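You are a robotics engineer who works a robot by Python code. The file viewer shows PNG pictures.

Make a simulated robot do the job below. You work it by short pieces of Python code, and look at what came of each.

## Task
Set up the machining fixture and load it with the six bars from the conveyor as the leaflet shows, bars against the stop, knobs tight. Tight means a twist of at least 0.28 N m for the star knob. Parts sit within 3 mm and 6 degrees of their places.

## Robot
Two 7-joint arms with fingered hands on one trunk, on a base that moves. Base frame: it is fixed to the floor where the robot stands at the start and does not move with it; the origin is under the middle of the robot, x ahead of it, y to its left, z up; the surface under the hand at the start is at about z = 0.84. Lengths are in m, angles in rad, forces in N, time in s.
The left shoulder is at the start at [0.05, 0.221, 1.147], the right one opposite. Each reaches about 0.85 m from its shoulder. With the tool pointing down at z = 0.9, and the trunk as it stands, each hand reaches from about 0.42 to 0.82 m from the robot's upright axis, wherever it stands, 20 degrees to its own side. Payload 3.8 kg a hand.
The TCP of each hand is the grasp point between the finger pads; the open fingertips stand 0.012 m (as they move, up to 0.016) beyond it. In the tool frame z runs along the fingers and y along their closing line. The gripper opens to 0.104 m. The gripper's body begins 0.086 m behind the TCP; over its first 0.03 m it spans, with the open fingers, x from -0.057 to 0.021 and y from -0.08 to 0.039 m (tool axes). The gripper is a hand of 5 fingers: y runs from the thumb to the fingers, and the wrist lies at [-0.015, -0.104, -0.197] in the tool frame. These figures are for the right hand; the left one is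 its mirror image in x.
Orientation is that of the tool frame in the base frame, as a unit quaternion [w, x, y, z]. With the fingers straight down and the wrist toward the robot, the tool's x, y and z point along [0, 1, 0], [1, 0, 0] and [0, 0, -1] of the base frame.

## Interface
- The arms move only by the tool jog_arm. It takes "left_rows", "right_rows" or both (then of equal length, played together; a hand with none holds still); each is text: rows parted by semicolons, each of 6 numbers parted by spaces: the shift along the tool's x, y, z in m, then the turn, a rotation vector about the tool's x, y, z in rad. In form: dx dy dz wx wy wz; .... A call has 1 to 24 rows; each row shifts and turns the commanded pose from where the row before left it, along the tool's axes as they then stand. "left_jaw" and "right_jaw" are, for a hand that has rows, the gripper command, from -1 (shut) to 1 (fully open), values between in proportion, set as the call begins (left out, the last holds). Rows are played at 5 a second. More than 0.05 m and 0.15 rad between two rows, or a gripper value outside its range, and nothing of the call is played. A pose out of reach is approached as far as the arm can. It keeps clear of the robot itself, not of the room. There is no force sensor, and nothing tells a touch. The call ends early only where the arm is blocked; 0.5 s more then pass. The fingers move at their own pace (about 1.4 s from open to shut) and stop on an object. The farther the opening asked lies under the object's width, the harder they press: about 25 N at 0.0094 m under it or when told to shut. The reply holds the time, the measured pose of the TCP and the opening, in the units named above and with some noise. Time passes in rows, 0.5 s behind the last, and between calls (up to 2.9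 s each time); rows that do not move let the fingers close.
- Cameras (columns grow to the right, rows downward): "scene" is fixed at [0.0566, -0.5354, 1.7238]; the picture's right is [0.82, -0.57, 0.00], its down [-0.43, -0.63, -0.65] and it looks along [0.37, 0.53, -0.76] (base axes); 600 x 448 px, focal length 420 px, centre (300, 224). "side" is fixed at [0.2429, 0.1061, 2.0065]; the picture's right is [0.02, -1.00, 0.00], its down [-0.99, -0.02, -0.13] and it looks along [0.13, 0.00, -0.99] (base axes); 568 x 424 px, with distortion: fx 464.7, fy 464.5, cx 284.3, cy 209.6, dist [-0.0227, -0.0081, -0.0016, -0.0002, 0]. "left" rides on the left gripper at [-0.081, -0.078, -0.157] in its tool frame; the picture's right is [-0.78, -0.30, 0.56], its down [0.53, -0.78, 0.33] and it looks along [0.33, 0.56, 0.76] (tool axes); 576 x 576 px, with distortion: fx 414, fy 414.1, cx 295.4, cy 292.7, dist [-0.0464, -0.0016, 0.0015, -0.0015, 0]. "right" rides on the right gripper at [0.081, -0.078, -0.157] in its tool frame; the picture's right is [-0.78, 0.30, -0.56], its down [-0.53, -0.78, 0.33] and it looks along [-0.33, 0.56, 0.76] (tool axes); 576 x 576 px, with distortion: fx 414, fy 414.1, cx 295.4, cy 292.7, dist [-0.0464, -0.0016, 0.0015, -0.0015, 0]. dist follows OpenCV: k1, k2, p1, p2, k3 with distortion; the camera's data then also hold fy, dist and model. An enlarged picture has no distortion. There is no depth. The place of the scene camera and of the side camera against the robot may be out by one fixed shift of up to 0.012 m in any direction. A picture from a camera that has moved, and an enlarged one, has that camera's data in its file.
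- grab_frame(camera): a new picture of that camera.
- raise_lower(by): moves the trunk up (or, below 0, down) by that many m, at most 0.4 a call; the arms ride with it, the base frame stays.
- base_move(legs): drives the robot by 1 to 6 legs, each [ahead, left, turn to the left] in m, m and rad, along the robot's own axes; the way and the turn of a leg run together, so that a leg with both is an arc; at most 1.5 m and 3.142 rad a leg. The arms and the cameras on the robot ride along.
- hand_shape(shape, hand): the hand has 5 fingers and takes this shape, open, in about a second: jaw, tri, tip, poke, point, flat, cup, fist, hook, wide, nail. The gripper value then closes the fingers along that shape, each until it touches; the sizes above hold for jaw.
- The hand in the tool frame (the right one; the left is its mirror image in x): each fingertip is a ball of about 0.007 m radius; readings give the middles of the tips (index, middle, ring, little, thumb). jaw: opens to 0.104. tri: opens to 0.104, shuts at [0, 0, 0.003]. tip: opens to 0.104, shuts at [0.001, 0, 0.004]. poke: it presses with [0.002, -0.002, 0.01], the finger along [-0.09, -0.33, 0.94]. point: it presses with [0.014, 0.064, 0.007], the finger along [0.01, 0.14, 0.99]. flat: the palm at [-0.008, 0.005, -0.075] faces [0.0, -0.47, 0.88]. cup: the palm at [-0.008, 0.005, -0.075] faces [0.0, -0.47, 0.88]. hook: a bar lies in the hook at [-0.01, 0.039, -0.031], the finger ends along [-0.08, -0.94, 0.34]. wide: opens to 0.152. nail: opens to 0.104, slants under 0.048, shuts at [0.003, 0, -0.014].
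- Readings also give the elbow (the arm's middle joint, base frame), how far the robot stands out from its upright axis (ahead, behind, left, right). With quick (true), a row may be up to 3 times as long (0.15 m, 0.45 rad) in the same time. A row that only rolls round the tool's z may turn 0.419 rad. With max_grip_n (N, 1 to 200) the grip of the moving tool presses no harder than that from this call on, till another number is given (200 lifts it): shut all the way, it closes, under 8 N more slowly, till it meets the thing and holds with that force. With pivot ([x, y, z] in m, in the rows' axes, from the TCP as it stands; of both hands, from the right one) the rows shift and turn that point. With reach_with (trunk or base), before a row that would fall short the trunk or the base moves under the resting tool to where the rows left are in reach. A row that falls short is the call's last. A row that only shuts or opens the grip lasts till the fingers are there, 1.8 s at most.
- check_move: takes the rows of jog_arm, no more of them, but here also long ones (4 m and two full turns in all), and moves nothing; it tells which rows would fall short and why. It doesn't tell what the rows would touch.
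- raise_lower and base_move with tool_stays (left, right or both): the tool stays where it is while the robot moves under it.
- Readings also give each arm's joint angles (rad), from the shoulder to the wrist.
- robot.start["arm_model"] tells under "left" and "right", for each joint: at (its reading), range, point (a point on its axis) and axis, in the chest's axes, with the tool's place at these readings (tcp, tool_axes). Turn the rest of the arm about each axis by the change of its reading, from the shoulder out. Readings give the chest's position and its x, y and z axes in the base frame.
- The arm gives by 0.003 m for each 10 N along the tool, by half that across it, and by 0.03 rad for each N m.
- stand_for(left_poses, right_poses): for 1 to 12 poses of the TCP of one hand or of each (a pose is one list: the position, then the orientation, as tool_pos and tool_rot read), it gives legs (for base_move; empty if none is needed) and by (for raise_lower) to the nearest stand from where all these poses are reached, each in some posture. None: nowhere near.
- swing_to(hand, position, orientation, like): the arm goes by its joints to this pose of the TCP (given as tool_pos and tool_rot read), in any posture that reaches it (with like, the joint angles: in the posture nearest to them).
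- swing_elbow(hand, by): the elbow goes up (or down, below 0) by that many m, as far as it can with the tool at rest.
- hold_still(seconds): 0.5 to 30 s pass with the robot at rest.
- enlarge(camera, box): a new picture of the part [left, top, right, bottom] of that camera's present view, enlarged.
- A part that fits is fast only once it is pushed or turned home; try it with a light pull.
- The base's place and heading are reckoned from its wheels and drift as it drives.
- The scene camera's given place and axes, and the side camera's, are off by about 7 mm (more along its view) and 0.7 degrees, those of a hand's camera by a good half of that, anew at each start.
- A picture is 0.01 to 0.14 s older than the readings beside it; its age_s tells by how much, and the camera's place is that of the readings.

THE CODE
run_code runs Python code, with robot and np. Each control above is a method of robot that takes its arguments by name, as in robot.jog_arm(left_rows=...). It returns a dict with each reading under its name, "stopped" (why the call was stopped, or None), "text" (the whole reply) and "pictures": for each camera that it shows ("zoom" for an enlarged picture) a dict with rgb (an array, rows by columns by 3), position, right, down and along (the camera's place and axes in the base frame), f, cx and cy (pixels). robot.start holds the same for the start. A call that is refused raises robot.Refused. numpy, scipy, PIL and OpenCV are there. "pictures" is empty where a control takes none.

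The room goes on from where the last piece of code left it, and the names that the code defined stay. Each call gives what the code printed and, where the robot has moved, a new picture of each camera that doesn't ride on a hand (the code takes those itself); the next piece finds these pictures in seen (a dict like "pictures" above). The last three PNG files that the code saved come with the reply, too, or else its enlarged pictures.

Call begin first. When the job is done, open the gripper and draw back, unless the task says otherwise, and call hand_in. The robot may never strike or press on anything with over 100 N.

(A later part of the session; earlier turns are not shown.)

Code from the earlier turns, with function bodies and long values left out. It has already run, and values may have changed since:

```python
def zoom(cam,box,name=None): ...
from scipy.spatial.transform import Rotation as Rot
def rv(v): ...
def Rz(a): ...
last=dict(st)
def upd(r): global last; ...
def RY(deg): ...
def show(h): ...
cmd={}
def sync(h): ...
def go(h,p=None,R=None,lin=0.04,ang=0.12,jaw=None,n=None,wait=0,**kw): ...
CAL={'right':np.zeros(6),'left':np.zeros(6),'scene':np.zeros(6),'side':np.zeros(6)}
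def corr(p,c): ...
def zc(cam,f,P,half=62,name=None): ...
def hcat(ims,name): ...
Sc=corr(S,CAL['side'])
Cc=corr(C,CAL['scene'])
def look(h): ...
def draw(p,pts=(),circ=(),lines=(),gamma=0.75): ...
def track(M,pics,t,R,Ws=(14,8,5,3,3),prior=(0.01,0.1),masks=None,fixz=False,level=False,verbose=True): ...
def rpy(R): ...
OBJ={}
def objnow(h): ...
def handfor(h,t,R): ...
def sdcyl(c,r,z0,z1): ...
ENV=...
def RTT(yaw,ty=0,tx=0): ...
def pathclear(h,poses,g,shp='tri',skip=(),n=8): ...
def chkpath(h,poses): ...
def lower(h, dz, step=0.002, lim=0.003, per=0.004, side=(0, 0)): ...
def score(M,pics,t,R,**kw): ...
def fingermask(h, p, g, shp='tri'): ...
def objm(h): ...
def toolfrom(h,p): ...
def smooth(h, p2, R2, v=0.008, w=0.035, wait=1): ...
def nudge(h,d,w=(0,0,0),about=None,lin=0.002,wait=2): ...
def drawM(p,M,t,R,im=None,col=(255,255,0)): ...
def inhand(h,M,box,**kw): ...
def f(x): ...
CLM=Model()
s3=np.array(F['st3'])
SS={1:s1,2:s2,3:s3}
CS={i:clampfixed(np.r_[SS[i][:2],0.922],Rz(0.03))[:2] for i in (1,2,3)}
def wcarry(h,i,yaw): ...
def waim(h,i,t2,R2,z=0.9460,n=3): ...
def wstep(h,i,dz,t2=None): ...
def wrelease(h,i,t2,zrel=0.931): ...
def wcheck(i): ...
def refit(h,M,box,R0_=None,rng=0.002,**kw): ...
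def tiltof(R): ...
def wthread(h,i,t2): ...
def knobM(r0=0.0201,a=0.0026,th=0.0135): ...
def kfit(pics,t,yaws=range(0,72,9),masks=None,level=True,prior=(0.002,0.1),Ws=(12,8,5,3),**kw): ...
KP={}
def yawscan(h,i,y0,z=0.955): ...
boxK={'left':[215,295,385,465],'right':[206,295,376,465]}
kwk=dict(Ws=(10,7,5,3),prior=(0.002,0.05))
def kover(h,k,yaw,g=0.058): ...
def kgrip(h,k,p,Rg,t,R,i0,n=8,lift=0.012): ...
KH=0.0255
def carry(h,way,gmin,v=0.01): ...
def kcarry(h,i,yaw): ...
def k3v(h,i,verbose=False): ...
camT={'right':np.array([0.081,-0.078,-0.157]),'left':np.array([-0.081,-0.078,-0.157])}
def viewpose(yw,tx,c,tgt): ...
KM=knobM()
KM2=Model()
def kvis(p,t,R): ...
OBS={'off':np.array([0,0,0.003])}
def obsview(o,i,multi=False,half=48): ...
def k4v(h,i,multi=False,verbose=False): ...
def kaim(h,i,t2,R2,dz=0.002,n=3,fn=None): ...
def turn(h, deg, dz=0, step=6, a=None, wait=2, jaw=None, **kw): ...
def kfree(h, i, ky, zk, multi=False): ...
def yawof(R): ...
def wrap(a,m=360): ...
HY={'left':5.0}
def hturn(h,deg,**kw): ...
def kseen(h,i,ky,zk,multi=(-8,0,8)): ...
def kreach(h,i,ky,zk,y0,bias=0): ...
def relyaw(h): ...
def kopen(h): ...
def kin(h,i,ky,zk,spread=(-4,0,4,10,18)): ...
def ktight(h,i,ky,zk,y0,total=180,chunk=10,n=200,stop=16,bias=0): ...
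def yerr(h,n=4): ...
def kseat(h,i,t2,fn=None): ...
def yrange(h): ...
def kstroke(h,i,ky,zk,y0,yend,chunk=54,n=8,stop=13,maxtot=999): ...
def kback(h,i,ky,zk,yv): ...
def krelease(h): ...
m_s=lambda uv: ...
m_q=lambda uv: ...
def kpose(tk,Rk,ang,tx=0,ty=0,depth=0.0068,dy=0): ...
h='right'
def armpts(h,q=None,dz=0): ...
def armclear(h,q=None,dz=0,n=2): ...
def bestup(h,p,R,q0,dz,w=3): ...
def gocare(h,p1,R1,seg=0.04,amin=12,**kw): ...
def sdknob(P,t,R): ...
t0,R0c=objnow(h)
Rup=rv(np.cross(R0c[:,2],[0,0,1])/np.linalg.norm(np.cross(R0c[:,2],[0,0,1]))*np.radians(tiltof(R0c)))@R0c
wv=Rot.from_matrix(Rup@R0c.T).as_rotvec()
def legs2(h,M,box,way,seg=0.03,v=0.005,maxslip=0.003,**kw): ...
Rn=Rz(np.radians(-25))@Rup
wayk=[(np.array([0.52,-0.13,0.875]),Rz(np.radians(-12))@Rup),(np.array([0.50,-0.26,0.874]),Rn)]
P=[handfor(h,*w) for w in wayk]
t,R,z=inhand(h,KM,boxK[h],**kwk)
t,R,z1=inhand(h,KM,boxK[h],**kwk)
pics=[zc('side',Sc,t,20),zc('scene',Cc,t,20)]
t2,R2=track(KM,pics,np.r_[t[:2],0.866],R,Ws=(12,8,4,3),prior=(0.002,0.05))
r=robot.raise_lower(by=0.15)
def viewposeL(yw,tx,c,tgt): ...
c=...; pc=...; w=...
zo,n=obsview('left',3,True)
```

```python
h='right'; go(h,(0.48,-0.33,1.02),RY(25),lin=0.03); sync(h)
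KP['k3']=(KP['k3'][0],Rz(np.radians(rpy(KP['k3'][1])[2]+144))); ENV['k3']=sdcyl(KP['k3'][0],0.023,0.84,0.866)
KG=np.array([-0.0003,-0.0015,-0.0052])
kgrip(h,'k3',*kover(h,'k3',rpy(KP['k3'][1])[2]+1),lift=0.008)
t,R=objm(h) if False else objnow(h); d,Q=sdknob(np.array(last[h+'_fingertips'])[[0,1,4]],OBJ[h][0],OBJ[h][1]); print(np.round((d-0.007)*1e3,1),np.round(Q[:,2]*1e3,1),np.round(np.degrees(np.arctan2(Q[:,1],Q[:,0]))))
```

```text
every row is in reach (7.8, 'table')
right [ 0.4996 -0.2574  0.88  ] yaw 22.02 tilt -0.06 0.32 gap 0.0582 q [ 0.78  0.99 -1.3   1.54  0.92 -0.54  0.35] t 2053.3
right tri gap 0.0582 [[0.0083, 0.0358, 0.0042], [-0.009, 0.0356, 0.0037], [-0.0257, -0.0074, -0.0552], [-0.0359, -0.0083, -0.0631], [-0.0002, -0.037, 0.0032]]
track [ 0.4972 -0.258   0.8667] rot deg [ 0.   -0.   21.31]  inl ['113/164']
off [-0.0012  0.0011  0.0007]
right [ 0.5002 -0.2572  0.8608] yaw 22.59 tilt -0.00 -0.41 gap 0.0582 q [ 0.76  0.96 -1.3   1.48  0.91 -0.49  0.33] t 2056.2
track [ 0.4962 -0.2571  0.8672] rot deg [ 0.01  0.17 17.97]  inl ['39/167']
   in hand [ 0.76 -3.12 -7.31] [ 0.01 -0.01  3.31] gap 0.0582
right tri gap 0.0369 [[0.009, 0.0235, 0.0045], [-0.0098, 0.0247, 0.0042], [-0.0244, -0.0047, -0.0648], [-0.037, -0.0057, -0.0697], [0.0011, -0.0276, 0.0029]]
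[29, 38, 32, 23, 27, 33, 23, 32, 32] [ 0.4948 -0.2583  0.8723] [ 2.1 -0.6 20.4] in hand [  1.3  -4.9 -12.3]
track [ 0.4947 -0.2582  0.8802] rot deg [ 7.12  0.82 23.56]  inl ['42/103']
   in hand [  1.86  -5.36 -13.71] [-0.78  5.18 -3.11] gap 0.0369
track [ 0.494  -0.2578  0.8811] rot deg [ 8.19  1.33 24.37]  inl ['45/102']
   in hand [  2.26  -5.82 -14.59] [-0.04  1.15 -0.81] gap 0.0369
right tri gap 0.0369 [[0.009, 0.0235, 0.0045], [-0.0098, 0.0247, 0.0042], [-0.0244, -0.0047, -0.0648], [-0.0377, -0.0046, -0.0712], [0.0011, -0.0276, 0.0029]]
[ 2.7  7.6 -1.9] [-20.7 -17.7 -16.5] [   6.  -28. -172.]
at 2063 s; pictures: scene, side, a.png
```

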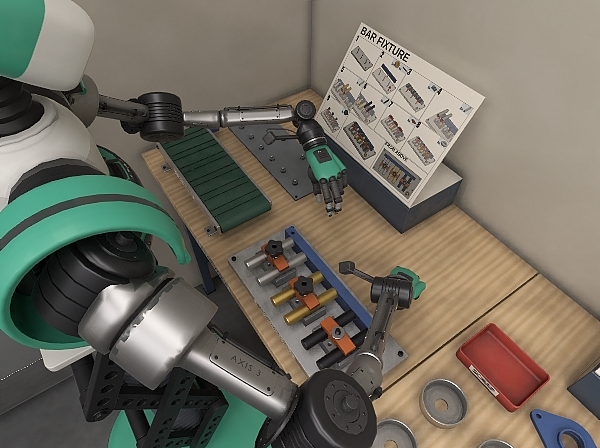

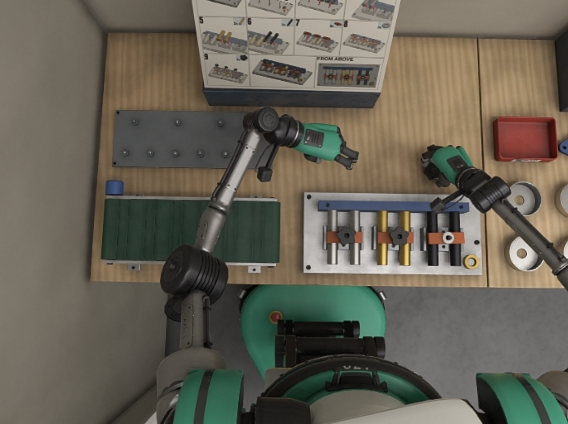

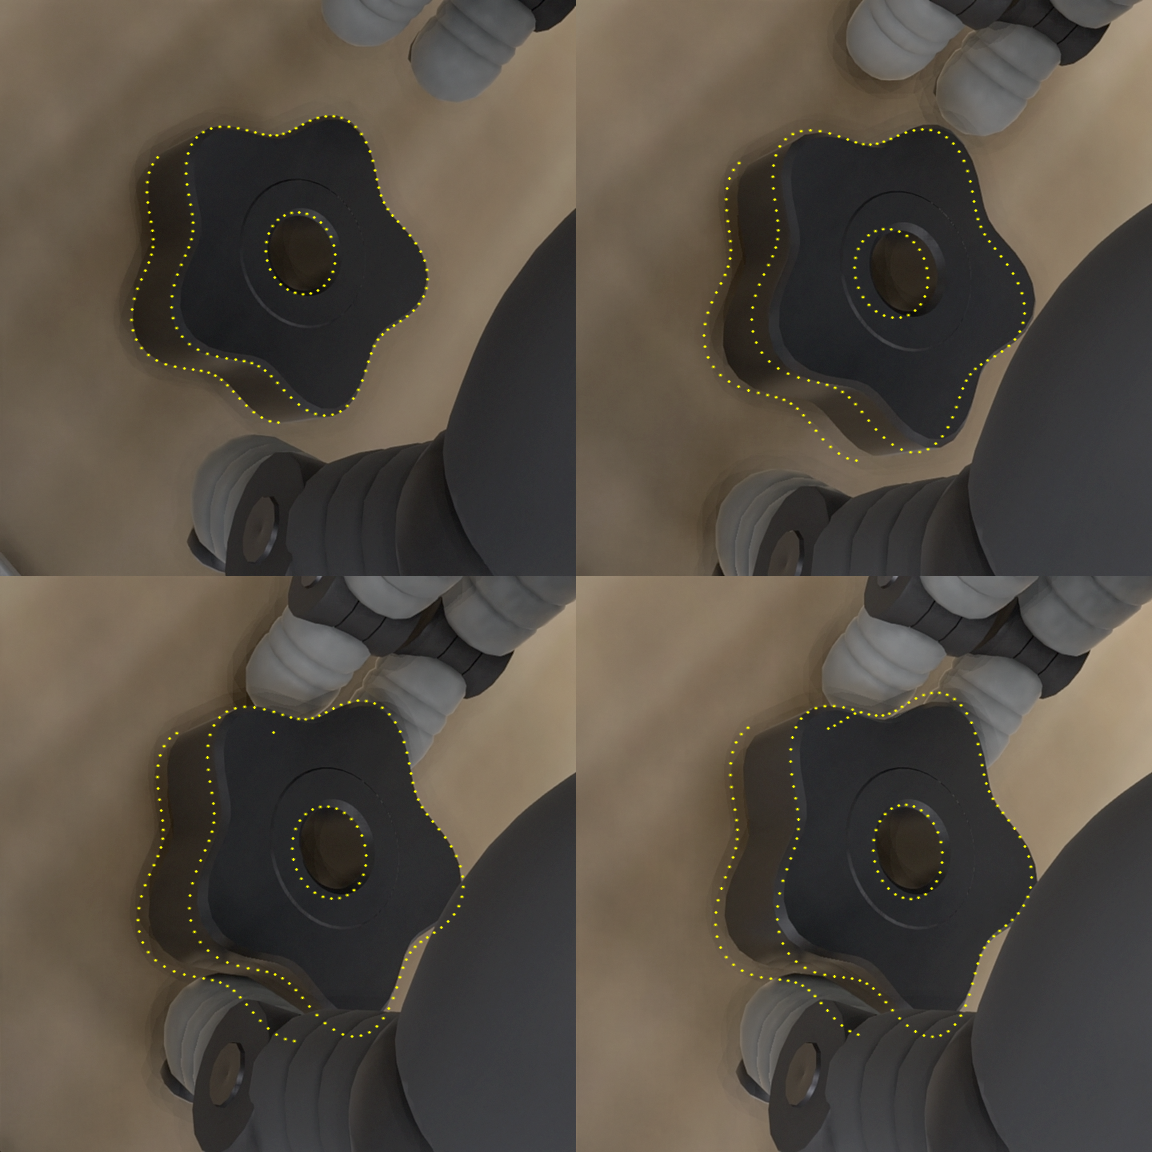

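```python
def kre(h,ky,a0=(-0.001,-0.0015,-0.005),level=False):
    z=corr(zoom(h,boxK[h]),CAL[h]); p,Rh=toolfrom(h,z); ms=[fingermask(h,z,last[h+'_finger_gap'])]
    res=[score(KM,[z],p+Rh@(np.array(a0)+[dx,dy,0]),Rz(np.radians(ky+d)),Ws=(7,5,4,3),prior=(0.001,0.025),masks=ms,level=level) for dx in (-0.001,0,0.001) for dy in (-0.001,0,0.001) for d in (-2,2)]
    n,t,R=max(res,key=lambda r:r[0]); OBJ[h]=(Rh.T@(t-p),Rh.T@R); d,Q=sdknob(np.array(last[h+'_fingertips'])[[0,1,4]],*OBJ[h])
    print('fit',n,t,np.round(rpy(R),1),'in hand',np.round(OBJ[h][0]*1e3,1),'tips gap',np.round((d-0.007)*1e3,1),'depth',np.round(Q[:,2]*1e3,1),'ang',np.round(np.degrees(np.arctan2(Q[:,1],Q[:,0])))); return t,R,z
t,R,z=kre(h,21); I=[drawM(z,KM,t,R)]
kwk=dict(Ws=(6,5,4,3),prior=(0.001,0.03))
p0,R0_=cmd[h]
for d_ in ([-0.02,-0.01,0.002],[0,0.015,0.002],[-0.015,-0.012,0.004]):
    smooth(h,p0+d_,R0_,v=0.008); t,R,z=inhand(h,KM,boxK[h],**kwk)
upd(robot.hold_still(seconds=6)); t,R,z=kre(h,21); I.append(drawM(z,KM,t,R)); I.append(drawM(zc('side',Sc,t,20),KM,t,R)); hcat(I,'a.png')
```

```text
fit 67 [ 0.4999 -0.2602  0.8729] [ 1.1 -0.7 19.9] in hand [-2.1 -1.3 -6.3] tips gap [ 0.7 -1.4  1.3] depth [-11.3 -10.7  -8.9] ang [ 27. -14. 176.]
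track [ 0.4793 -0.2694  0.876 ] rot deg [ 1.2   0.28 19.63]  inl ['61/102']
   in hand [-1.86 -1.32 -6.79] [0.93 0.23 0.33] gap 0.0369
track [ 0.4984 -0.2437  0.8756] rot deg [ 0.9   0.33 19.69]  inl ['63/93']
   in hand [-2.07 -0.93 -6.19] [ 0.07 -0.19 -0.11] gap 0.0369
track [ 0.4841 -0.2722  0.8797] rot deg [ 1.34 -0.68 19.67]  inl ['54/92']
   in hand [-2.16 -1.27 -6.28] [-1.05  0.1  -0.07] gap 0.0369
fit 54 [ 0.4846 -0.2712  0.8788] [-1.2 -0.5 20. ] in hand [-2.  -0.5 -5.4] tips gap [ 0.1 -3.7  2.9] depth [-9.  -8.9 -8.7] ang [ 24. -15. 177.]
at 2074 s; pictures: scene, side, a.png
```

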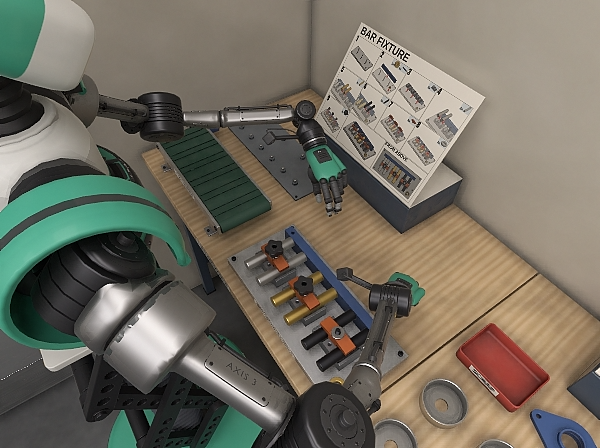

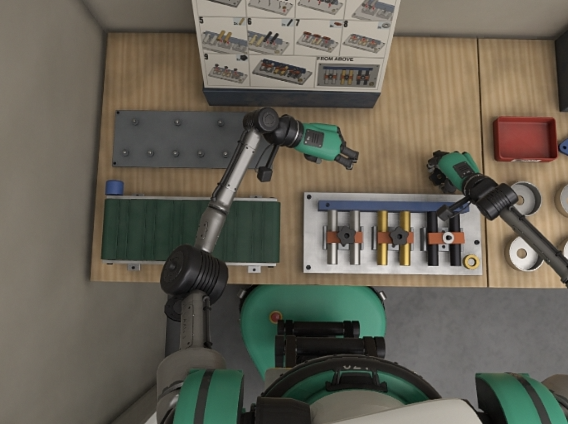

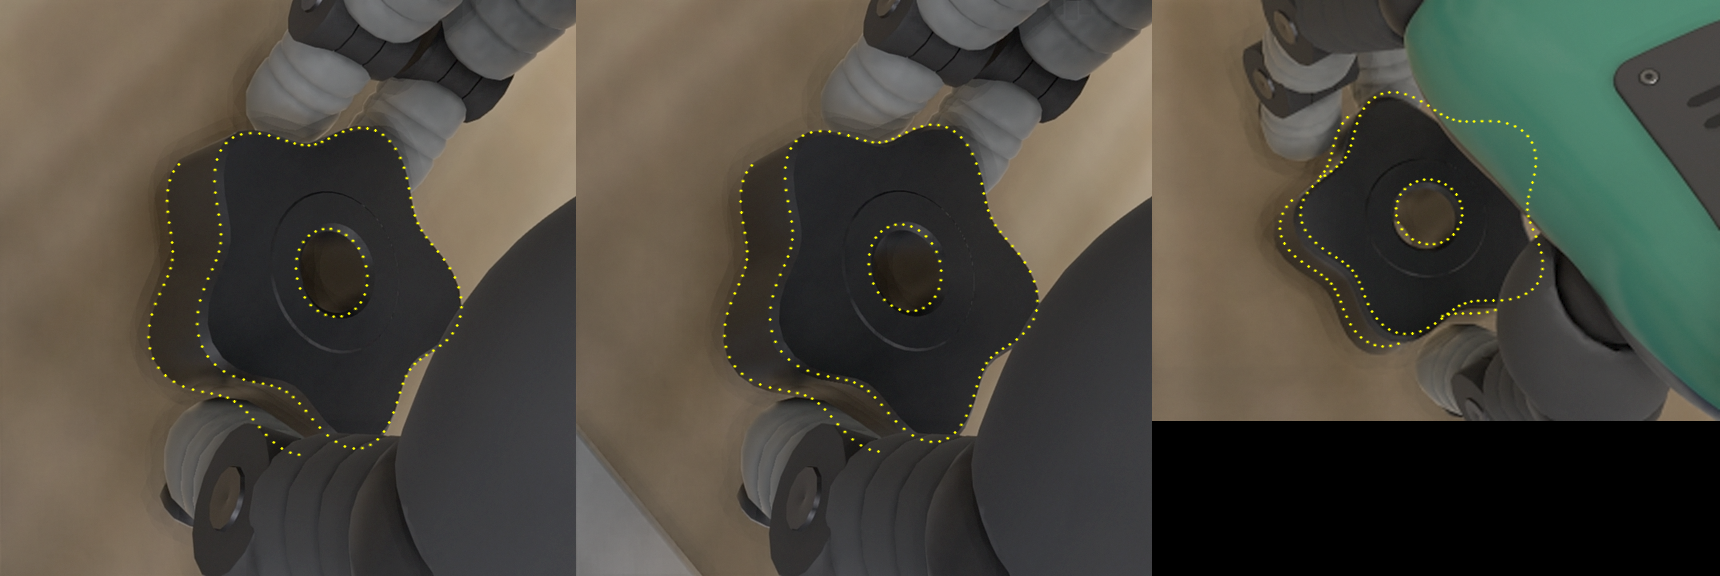

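```python
t0,R0c=objnow(h); Rn=Rz(np.radians(20))@R0c
wayk=[(np.array([0.475,-0.271,0.925]),R0c),(np.array([0.44,-0.271,0.955]),Rz(np.radians(8))@R0c),(np.array([0.375,-0.271,0.973]),Rn),(np.r_[s3[:2],0.974],Rn)]
P=[handfor(h,*w) for w in wayk]; c=chkpath(h,P+[handfor(h,np.r_[s3[:2],0.95],Rn)]); pc=pathclear(h,[cmd[h]]+P,0.036); print(c,pc); assert c.startswith('every') and pc[0]>4
t,R,z=legs2(h,KM,boxK[h],wayk,seg=0.04,v=0.005,**kwk); sync(h); HY[h]=yawof(cmd[h][1]); show(h)
t2,R2,ims=k4v(h,3,False,True); hcat(ims+[],'a.png'); hcat([drawM(zc('side',Sc,t2,18),KM2,t2,R2)],'b.png')
```

```text
every row is in reach (11.3, 'plate')
   in hand [-1.86 -0.61 -5.73] [ 0.91 -0.41  0.44] gap 0.0353
   in hand [-1.87 -0.61 -5.74] [ 0.18 -0.09  0.11] gap 0.0353
   in hand [-1.89 -0.42 -5.74] [ 1.02 -0.1   0.37] gap 0.0353
   in hand [-2.04 -0.4  -5.36] [-1.29  0.16 -0.39] gap 0.0353
   in hand [-1.98 -1.14 -5.88] [-1.2  -0.05  0.  ] gap 0.0353
   in hand [-1.86 -1.28 -6.15] [-0.06  0.31 -0.17] gap 0.0353
   in hand [-2.68 -0.74 -5.71] [ 0.97  1.09 -1.15] gap 0.0363
   in hand [-2.07 -1.01 -5.62] [-1.02  0.16  1.42] gap 0.0368
right [ 0.3271 -0.2697  0.9689] yaw 42.21 tilt -0.36 -1.09 gap 0.0368 q [ 0.71  1.61 -1.35  2.22  1.15 -0.4  -0.  ] t 2088.8
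   in hand [-2.09 -1.33 -5.75] [-1.47  0.69 -0.63] gap 0.0368
track [ 0.325  -0.2712  0.9741] rot deg [ 0.67 -0.63 39.31]  inl ['32/70', '63/103']
track [ 0.325  -0.2712  0.974 ] rot deg [ 1.07 -1.82 39.76]  inl ['30/70', '60/103', '60/107']
  knob top [ 0.325  -0.2712  0.974 ] [ 1.1 -1.8 39.8] hub to stud top mm [-2.2  0.5  9.8] obs 93 [0.6 2.9 0. ] hand-joint [ 0.9 -0.6 -0.8]
at 2089 s; pictures: scene, side, a.png, b.png
```

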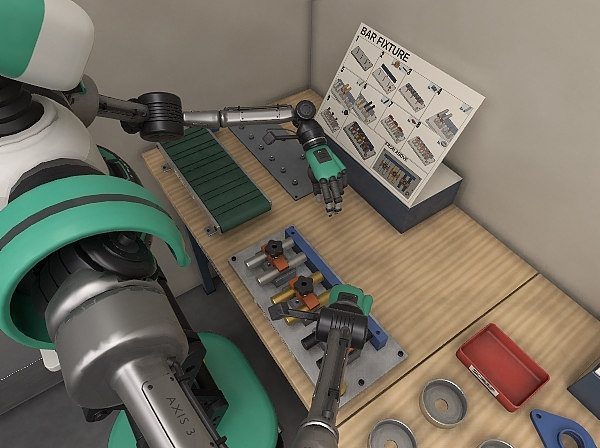

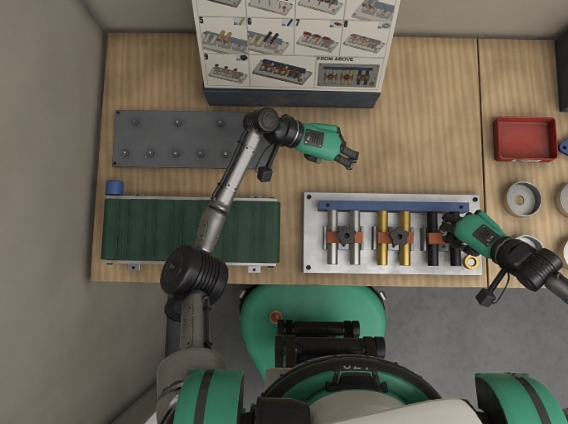

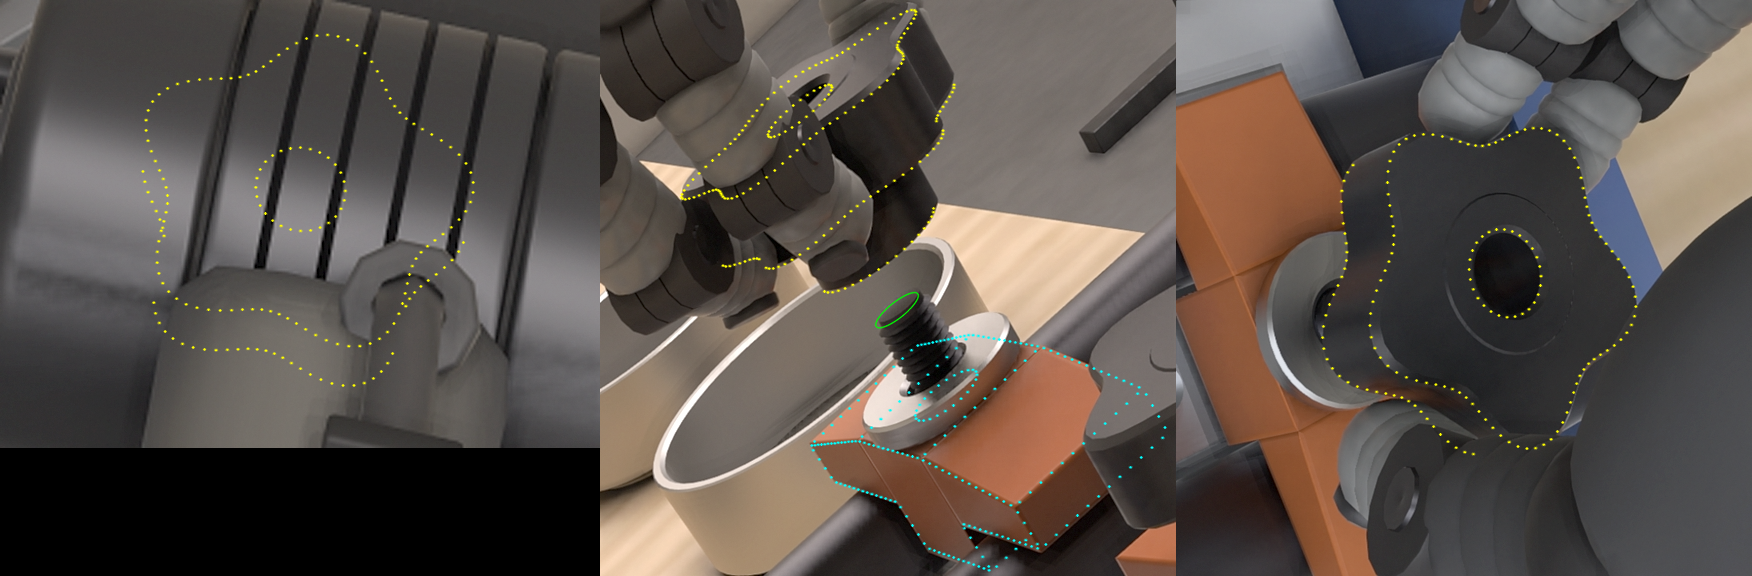

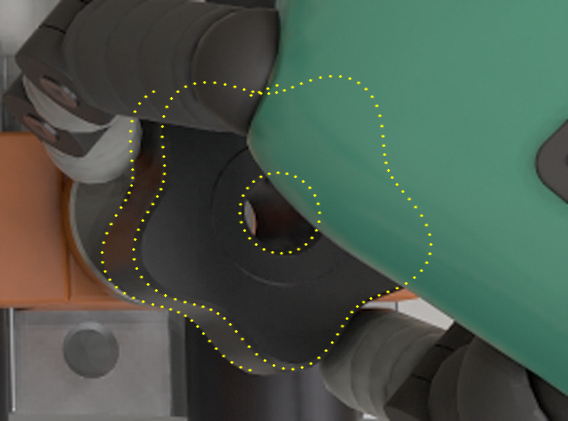

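```python
import inspect
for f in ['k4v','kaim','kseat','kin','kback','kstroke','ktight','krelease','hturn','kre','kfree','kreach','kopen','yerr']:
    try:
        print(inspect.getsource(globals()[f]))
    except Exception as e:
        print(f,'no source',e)
print(h, HY, t2, rpy(R2))
show()
```

```text
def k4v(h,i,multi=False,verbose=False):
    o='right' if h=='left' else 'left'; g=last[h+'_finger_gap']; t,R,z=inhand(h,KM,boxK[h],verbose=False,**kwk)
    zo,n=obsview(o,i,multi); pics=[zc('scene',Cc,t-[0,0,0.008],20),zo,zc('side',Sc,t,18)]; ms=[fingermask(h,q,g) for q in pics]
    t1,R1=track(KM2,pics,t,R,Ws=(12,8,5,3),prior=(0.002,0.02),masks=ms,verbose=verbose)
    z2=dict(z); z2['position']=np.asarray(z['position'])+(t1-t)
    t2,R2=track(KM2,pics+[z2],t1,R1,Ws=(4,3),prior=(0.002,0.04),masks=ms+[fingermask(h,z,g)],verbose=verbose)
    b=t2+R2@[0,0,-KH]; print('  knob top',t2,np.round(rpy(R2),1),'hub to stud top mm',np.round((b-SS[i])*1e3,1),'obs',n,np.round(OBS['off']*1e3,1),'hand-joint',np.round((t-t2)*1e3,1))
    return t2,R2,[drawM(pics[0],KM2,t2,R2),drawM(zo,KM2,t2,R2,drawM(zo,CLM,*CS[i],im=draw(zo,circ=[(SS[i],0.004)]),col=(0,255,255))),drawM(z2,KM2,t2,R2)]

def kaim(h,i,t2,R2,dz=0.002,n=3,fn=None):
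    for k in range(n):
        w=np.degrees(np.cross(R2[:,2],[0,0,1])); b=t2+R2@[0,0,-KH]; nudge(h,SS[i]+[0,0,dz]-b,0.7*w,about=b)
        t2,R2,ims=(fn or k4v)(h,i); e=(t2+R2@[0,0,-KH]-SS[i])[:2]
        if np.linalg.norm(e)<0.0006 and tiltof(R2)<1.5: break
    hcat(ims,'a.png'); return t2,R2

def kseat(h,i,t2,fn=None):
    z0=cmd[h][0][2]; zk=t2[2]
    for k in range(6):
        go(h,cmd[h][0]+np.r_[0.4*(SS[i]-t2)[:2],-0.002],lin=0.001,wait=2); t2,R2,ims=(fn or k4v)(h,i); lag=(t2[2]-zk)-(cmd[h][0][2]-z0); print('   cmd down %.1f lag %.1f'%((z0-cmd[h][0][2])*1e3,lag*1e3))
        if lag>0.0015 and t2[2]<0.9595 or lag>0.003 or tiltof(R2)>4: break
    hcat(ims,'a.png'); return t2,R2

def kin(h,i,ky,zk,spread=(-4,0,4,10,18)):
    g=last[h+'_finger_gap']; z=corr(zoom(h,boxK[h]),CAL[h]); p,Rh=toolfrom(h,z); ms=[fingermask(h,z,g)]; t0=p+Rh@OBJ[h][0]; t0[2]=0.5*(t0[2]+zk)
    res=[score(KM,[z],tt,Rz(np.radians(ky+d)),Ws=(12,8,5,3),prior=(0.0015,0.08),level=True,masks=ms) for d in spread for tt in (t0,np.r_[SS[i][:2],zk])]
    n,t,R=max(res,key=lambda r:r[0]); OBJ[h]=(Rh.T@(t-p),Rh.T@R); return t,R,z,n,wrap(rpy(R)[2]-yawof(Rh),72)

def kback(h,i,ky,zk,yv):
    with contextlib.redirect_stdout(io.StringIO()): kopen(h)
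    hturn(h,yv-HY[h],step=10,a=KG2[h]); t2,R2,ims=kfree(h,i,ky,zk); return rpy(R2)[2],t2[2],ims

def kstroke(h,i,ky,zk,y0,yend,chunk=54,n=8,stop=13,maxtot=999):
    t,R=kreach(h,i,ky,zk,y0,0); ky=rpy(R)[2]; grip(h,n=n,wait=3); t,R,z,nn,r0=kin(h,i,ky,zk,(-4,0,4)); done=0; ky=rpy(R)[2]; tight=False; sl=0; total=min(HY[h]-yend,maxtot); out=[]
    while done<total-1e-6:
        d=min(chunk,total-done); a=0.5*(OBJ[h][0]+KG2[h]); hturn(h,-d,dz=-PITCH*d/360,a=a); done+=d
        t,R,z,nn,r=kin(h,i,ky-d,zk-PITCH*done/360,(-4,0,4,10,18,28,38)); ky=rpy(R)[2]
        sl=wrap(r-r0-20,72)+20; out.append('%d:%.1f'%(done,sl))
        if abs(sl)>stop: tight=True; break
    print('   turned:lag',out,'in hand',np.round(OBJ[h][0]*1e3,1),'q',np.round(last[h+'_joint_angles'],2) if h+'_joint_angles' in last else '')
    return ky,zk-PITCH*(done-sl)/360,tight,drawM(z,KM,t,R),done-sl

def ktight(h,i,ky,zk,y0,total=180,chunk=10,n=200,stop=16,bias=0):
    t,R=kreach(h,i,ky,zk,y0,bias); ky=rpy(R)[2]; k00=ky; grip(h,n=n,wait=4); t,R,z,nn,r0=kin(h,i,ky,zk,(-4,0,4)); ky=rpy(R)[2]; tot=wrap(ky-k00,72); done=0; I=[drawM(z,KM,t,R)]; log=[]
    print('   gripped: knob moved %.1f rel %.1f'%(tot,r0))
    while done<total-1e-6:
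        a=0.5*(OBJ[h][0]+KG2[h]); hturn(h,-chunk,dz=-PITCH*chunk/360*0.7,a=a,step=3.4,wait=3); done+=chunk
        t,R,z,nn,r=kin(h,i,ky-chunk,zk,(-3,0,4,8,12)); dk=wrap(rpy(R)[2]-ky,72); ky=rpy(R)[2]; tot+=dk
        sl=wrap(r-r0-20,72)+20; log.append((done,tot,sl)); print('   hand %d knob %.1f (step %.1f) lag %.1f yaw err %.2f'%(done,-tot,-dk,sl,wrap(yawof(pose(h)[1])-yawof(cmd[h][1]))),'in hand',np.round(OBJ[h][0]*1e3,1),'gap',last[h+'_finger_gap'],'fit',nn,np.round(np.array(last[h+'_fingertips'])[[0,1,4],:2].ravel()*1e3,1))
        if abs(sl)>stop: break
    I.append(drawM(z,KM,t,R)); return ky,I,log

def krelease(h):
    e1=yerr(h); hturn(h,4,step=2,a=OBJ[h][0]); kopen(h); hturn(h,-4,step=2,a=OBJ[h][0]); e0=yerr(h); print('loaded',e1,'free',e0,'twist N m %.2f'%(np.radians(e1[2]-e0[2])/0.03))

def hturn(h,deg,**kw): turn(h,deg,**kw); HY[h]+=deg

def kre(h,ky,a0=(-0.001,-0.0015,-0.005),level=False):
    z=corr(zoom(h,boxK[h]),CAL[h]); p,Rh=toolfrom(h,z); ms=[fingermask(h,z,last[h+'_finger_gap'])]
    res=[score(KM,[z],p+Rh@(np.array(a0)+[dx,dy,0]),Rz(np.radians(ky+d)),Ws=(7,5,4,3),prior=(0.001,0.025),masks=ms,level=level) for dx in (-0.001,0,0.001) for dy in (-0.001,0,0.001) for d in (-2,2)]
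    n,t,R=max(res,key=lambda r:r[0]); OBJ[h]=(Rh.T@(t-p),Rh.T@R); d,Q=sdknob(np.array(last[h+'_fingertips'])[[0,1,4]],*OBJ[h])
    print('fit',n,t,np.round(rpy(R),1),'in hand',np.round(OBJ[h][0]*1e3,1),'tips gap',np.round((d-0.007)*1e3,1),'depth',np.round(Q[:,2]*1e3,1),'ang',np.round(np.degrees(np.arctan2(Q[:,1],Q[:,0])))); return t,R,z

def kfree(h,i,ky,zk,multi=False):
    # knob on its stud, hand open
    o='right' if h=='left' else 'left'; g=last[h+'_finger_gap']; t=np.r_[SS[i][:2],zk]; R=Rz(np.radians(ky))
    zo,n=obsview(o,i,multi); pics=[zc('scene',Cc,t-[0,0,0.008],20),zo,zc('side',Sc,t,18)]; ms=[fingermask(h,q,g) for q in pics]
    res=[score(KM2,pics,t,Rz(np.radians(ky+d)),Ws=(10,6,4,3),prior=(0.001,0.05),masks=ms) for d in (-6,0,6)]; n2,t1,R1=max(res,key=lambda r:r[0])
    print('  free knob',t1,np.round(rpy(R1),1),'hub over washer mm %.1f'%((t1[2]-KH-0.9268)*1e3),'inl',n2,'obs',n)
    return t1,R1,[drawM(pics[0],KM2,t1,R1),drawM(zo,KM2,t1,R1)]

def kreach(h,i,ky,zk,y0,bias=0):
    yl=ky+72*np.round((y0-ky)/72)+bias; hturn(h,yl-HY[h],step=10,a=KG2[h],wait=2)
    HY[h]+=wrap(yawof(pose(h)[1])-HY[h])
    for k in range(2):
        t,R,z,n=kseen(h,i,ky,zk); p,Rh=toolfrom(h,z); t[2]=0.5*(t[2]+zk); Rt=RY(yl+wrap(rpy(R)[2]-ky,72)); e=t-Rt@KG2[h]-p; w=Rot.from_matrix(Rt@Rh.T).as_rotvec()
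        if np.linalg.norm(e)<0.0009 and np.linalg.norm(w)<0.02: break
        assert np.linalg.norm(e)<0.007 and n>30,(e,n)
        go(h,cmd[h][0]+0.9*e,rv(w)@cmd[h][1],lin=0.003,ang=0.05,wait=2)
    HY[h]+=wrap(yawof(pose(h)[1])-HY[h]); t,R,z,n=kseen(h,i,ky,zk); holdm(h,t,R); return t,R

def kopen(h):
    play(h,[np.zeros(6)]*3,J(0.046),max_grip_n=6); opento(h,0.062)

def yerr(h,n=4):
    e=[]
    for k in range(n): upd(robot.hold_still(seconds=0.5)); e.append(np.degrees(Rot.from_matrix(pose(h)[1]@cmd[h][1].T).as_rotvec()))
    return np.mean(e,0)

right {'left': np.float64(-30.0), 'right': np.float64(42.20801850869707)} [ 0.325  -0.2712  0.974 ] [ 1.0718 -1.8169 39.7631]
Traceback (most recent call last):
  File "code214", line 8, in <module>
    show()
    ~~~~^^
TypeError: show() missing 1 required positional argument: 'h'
at 2089 s; pictures: none, as the robot has not moved
```

```python
show(h)
t2,R2,ims=k4v(h,3)
t2,R2=kaim(h,3,t2,R2); print(yrange(h))
```

```text
right [ 0.3271 -0.2697  0.9689] yaw 42.21 tilt -0.36 -1.09 gap 0.0368 q [ 0.71  1.61 -1.35  2.22  1.15 -0.4  -0.  ] t 2088.8
   in hand [-2.05 -1.41 -5.85] [-0.15  0.2  -0.13] gap 0.0368
  knob top [ 0.3248 -0.2717  0.9738] [ 1.6 -2.1 39.7] hub to stud top mm [-2.3  0.2  9.6] obs 92 [0.6 2.9 0.1] hand-joint [ 1.  -0.1 -0.4]
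   in hand [-2.04 -1.4  -5.88] [ 0.02  0.04 -0.02] gap 0.0368
  knob top [ 0.3278 -0.2708  0.9669] [-0.7  0.1 39.4] hub to stud top mm [-0.2  0.1  2.7] obs 97 [0.6 3.  0.1] hand-joint [ 2.  -0.9 -0.4]
[(242, '(row 21: joint 7 at its end (1 is at the shoulder); short by'), (-108, '(row 16: joint 6, 7 at its end (1 is at the shoulder); short')]
at 2090 s; pictures: scene, side, a.png
```

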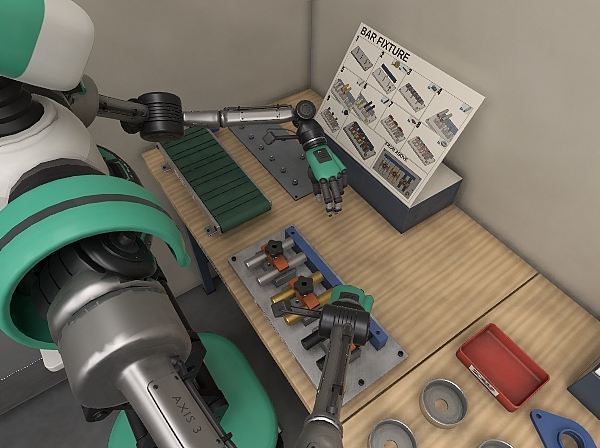

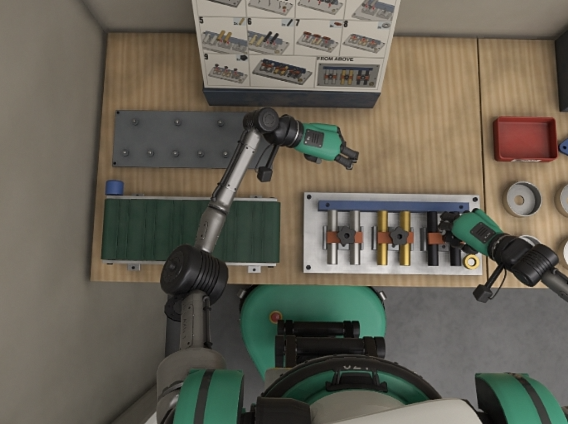

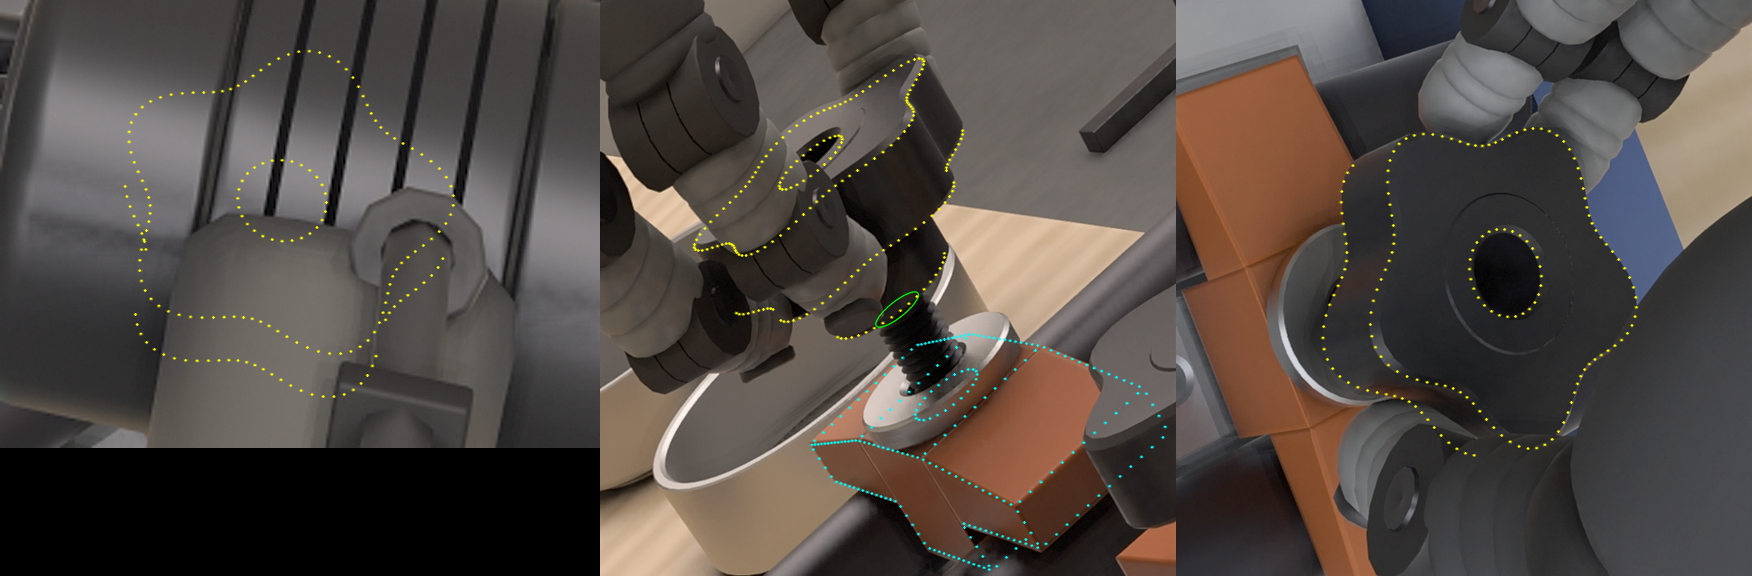

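```python
go(h,cmd[h][0]+[0,0,0.003],lin=0.002,wait=2)
hturn(h,72,step=6,a=OBJ[h][0],wait=3)
show(h)
t2,R2,ims=k4v(h,3); hcat(ims,'a.png')
```

```text
right [ 0.3273 -0.2704  0.964 ] yaw 114.00 tilt -0.88 -1.36 gap 0.0368 q [ 0.89  1.28 -1.3   1.81  1.95 -1.22 -1.68] t 2094.7
   in hand [-2.09 -1.15 -5.65] [ 0.86 -0.53  0.69] gap 0.0368
  knob top [ 0.3285 -0.272   0.97  ] [ -2.4  -1.  110.8] hub to stud top mm [ 0.9 -1.9  5.8] obs 95 [0.6 2.9 0.1] hand-joint [ 1.5 -0.5  0.4]
at 2095 s; pictures: scene, side, a.png
```

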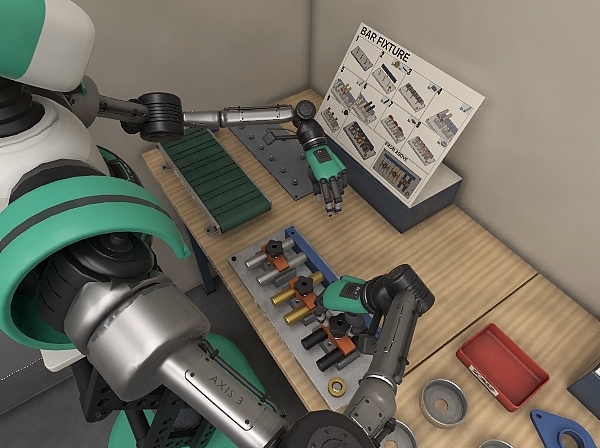

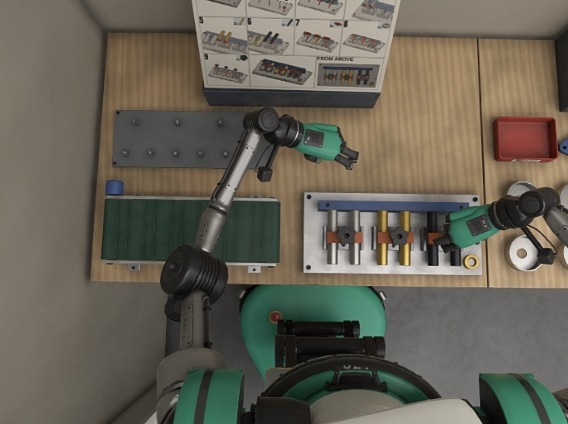

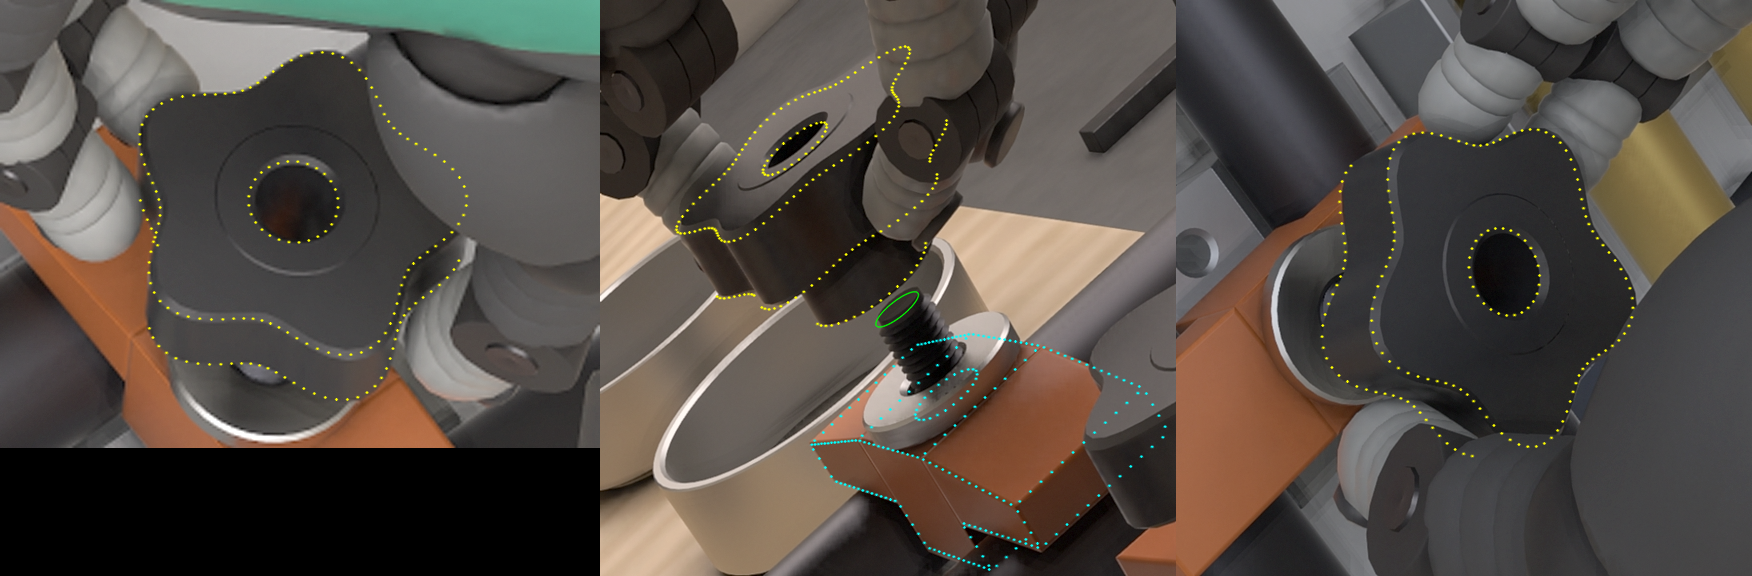

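```python
t2,R2=kaim(h,3,t2,R2)
e=(t2+R2@[0,0,-KH]-SS[3])[:2]; print(e, tiltof(R2))
if np.linalg.norm(e)<0.0009 and tiltof(R2)<2: t2,R2=kseat(h,3,t2)
show(h)
```

```text
in hand [-1.97 -1.69 -6.2 ] [-0.06 -0.13  0.23] gap 0.0368
  knob top [ 0.3276 -0.2717  0.967 ] [  1.3  -0.1 110.8] hub to stud top mm [-0.4  0.1  2.8] obs 94 [ 0.5  2.6 -0. ] hand-joint [ 1.5 -0.  -0.7]
[-0.0004  0.0001] 1.285136640229938
   in hand [-1.91 -1.7  -6.3 ] [0.14 0.   0.05] gap 0.0368
  knob top [ 0.3284 -0.272   0.9643] [  2.7   0.6 111.4] hub to stud top mm [0.1 0.4 0.1] obs 84 [ 0.4  2.3 -0. ] hand-joint [ 1.5 -0.3 -0.5]
   cmd down 2.0 lag -0.8
   in hand [-1.9  -1.76 -6.34] [-0.1   0.07 -0.11] gap 0.0368
  knob top [ 0.3291 -0.271   0.961 ] [  6.9   0.9 107.6] hub to stud top mm [ 0.7  3.3 -3. ] obs 84 [0.5 2.2 0. ] hand-joint [0.2 0.4 0.1]
   cmd down 4.0 lag -2.0
right [ 0.3273 -0.2703  0.9556] yaw 114.02 tilt 0.95 -0.62 gap 0.0368 q [ 0.87  1.27 -1.3   1.77  1.98 -1.21 -1.72] t 2098.3
at 2098 s; pictures: scene, side, a.png
```

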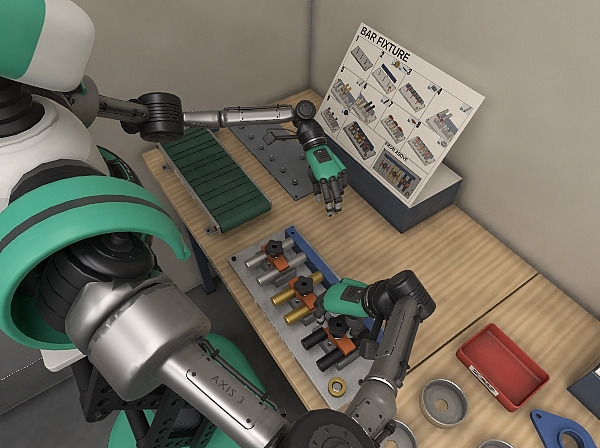

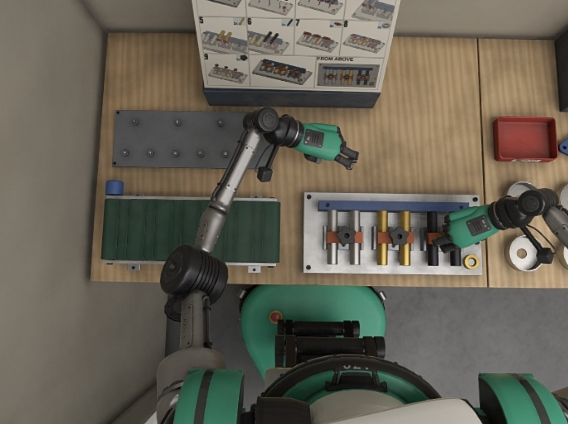

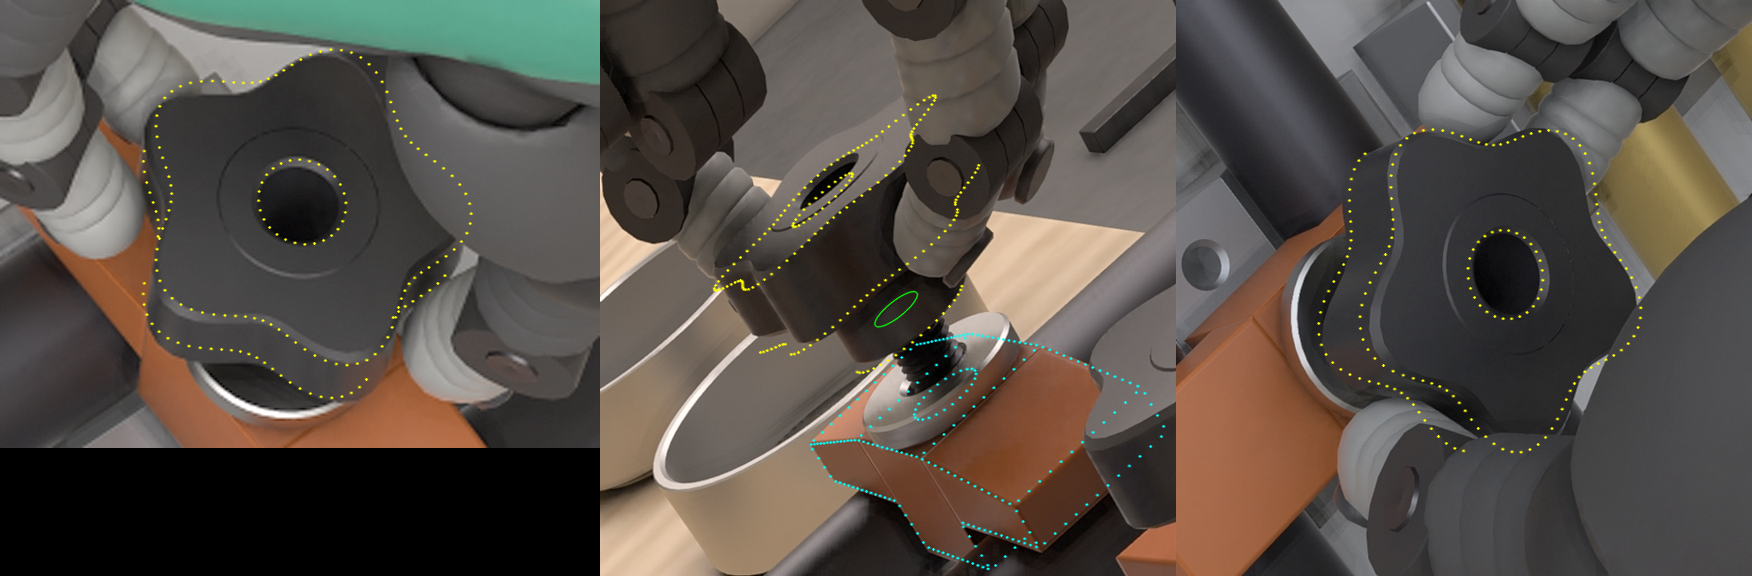

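```python
def k4t(h,i,off=np.array([0.0015,-0.0002,-0.0005])):
    o='right' if h=='left' else 'left'; g=last[h+'_finger_gap']; t,R,z=inhand(h,KM,boxK[h],verbose=False,**kwk)
    zo,n=obsview(o,i,False); pics=[zc('scene',Cc,t-[0,0,0.008],20),zo,zc('side',Sc,t,18)]; ms=[fingermask(h,q,g) for q in pics]
    res=[score(KM2,pics,t-off+d,R,Ws=(5,4,3),prior=(0.001,0.012),masks=ms) for d in ([0,0,0],[0.0007,0,0],[-0.0007,0,0],[0,0.0007,0],[0,-0.0007,0],[0,0,0.0008],[0,0,-0.0008])]
    nn,t1,R1=max(res,key=lambda r:r[0])
    z2=dict(z); z2['position']=np.asarray(z['position'])+(t1-t)
    b=t1+R1@[0,0,-KH]; print('  knob top',t1,np.round(rpy(R1),1),'hub to stud top mm',np.round((b-SS[i])*1e3,1),'inl',nn,'hand-joint',np.round((t-t1)*1e3,1),'hand tilt',np.round(rpy(R),1))
    return t1,R1,[drawM(pics[0],KM2,t1,R1),drawM(zo,KM2,t1,R1,drawM(zo,CLM,*CS[i],im=draw(zo,circ=[(SS[i],0.004)]),col=(0,255,255))),drawM(z2,KM2,t1,R1)]
t2,R2,ims=k4t(h,3); hcat(ims,'a.png')
```

```text
in hand [-1.9  -1.76 -6.34] [-0.   -0.01  0.  ] gap 0.0368
  knob top [ 0.3279 -0.2711  0.9615] [  1.4  -0.1 111. ] hub to stud top mm [-0.1  0.8 -2.7] inl 120 hand-joint [ 1.4  0.5 -0.4] hand tilt [  1.7  -0.1 110.7]
at 2098 s; pictures: a.png
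```

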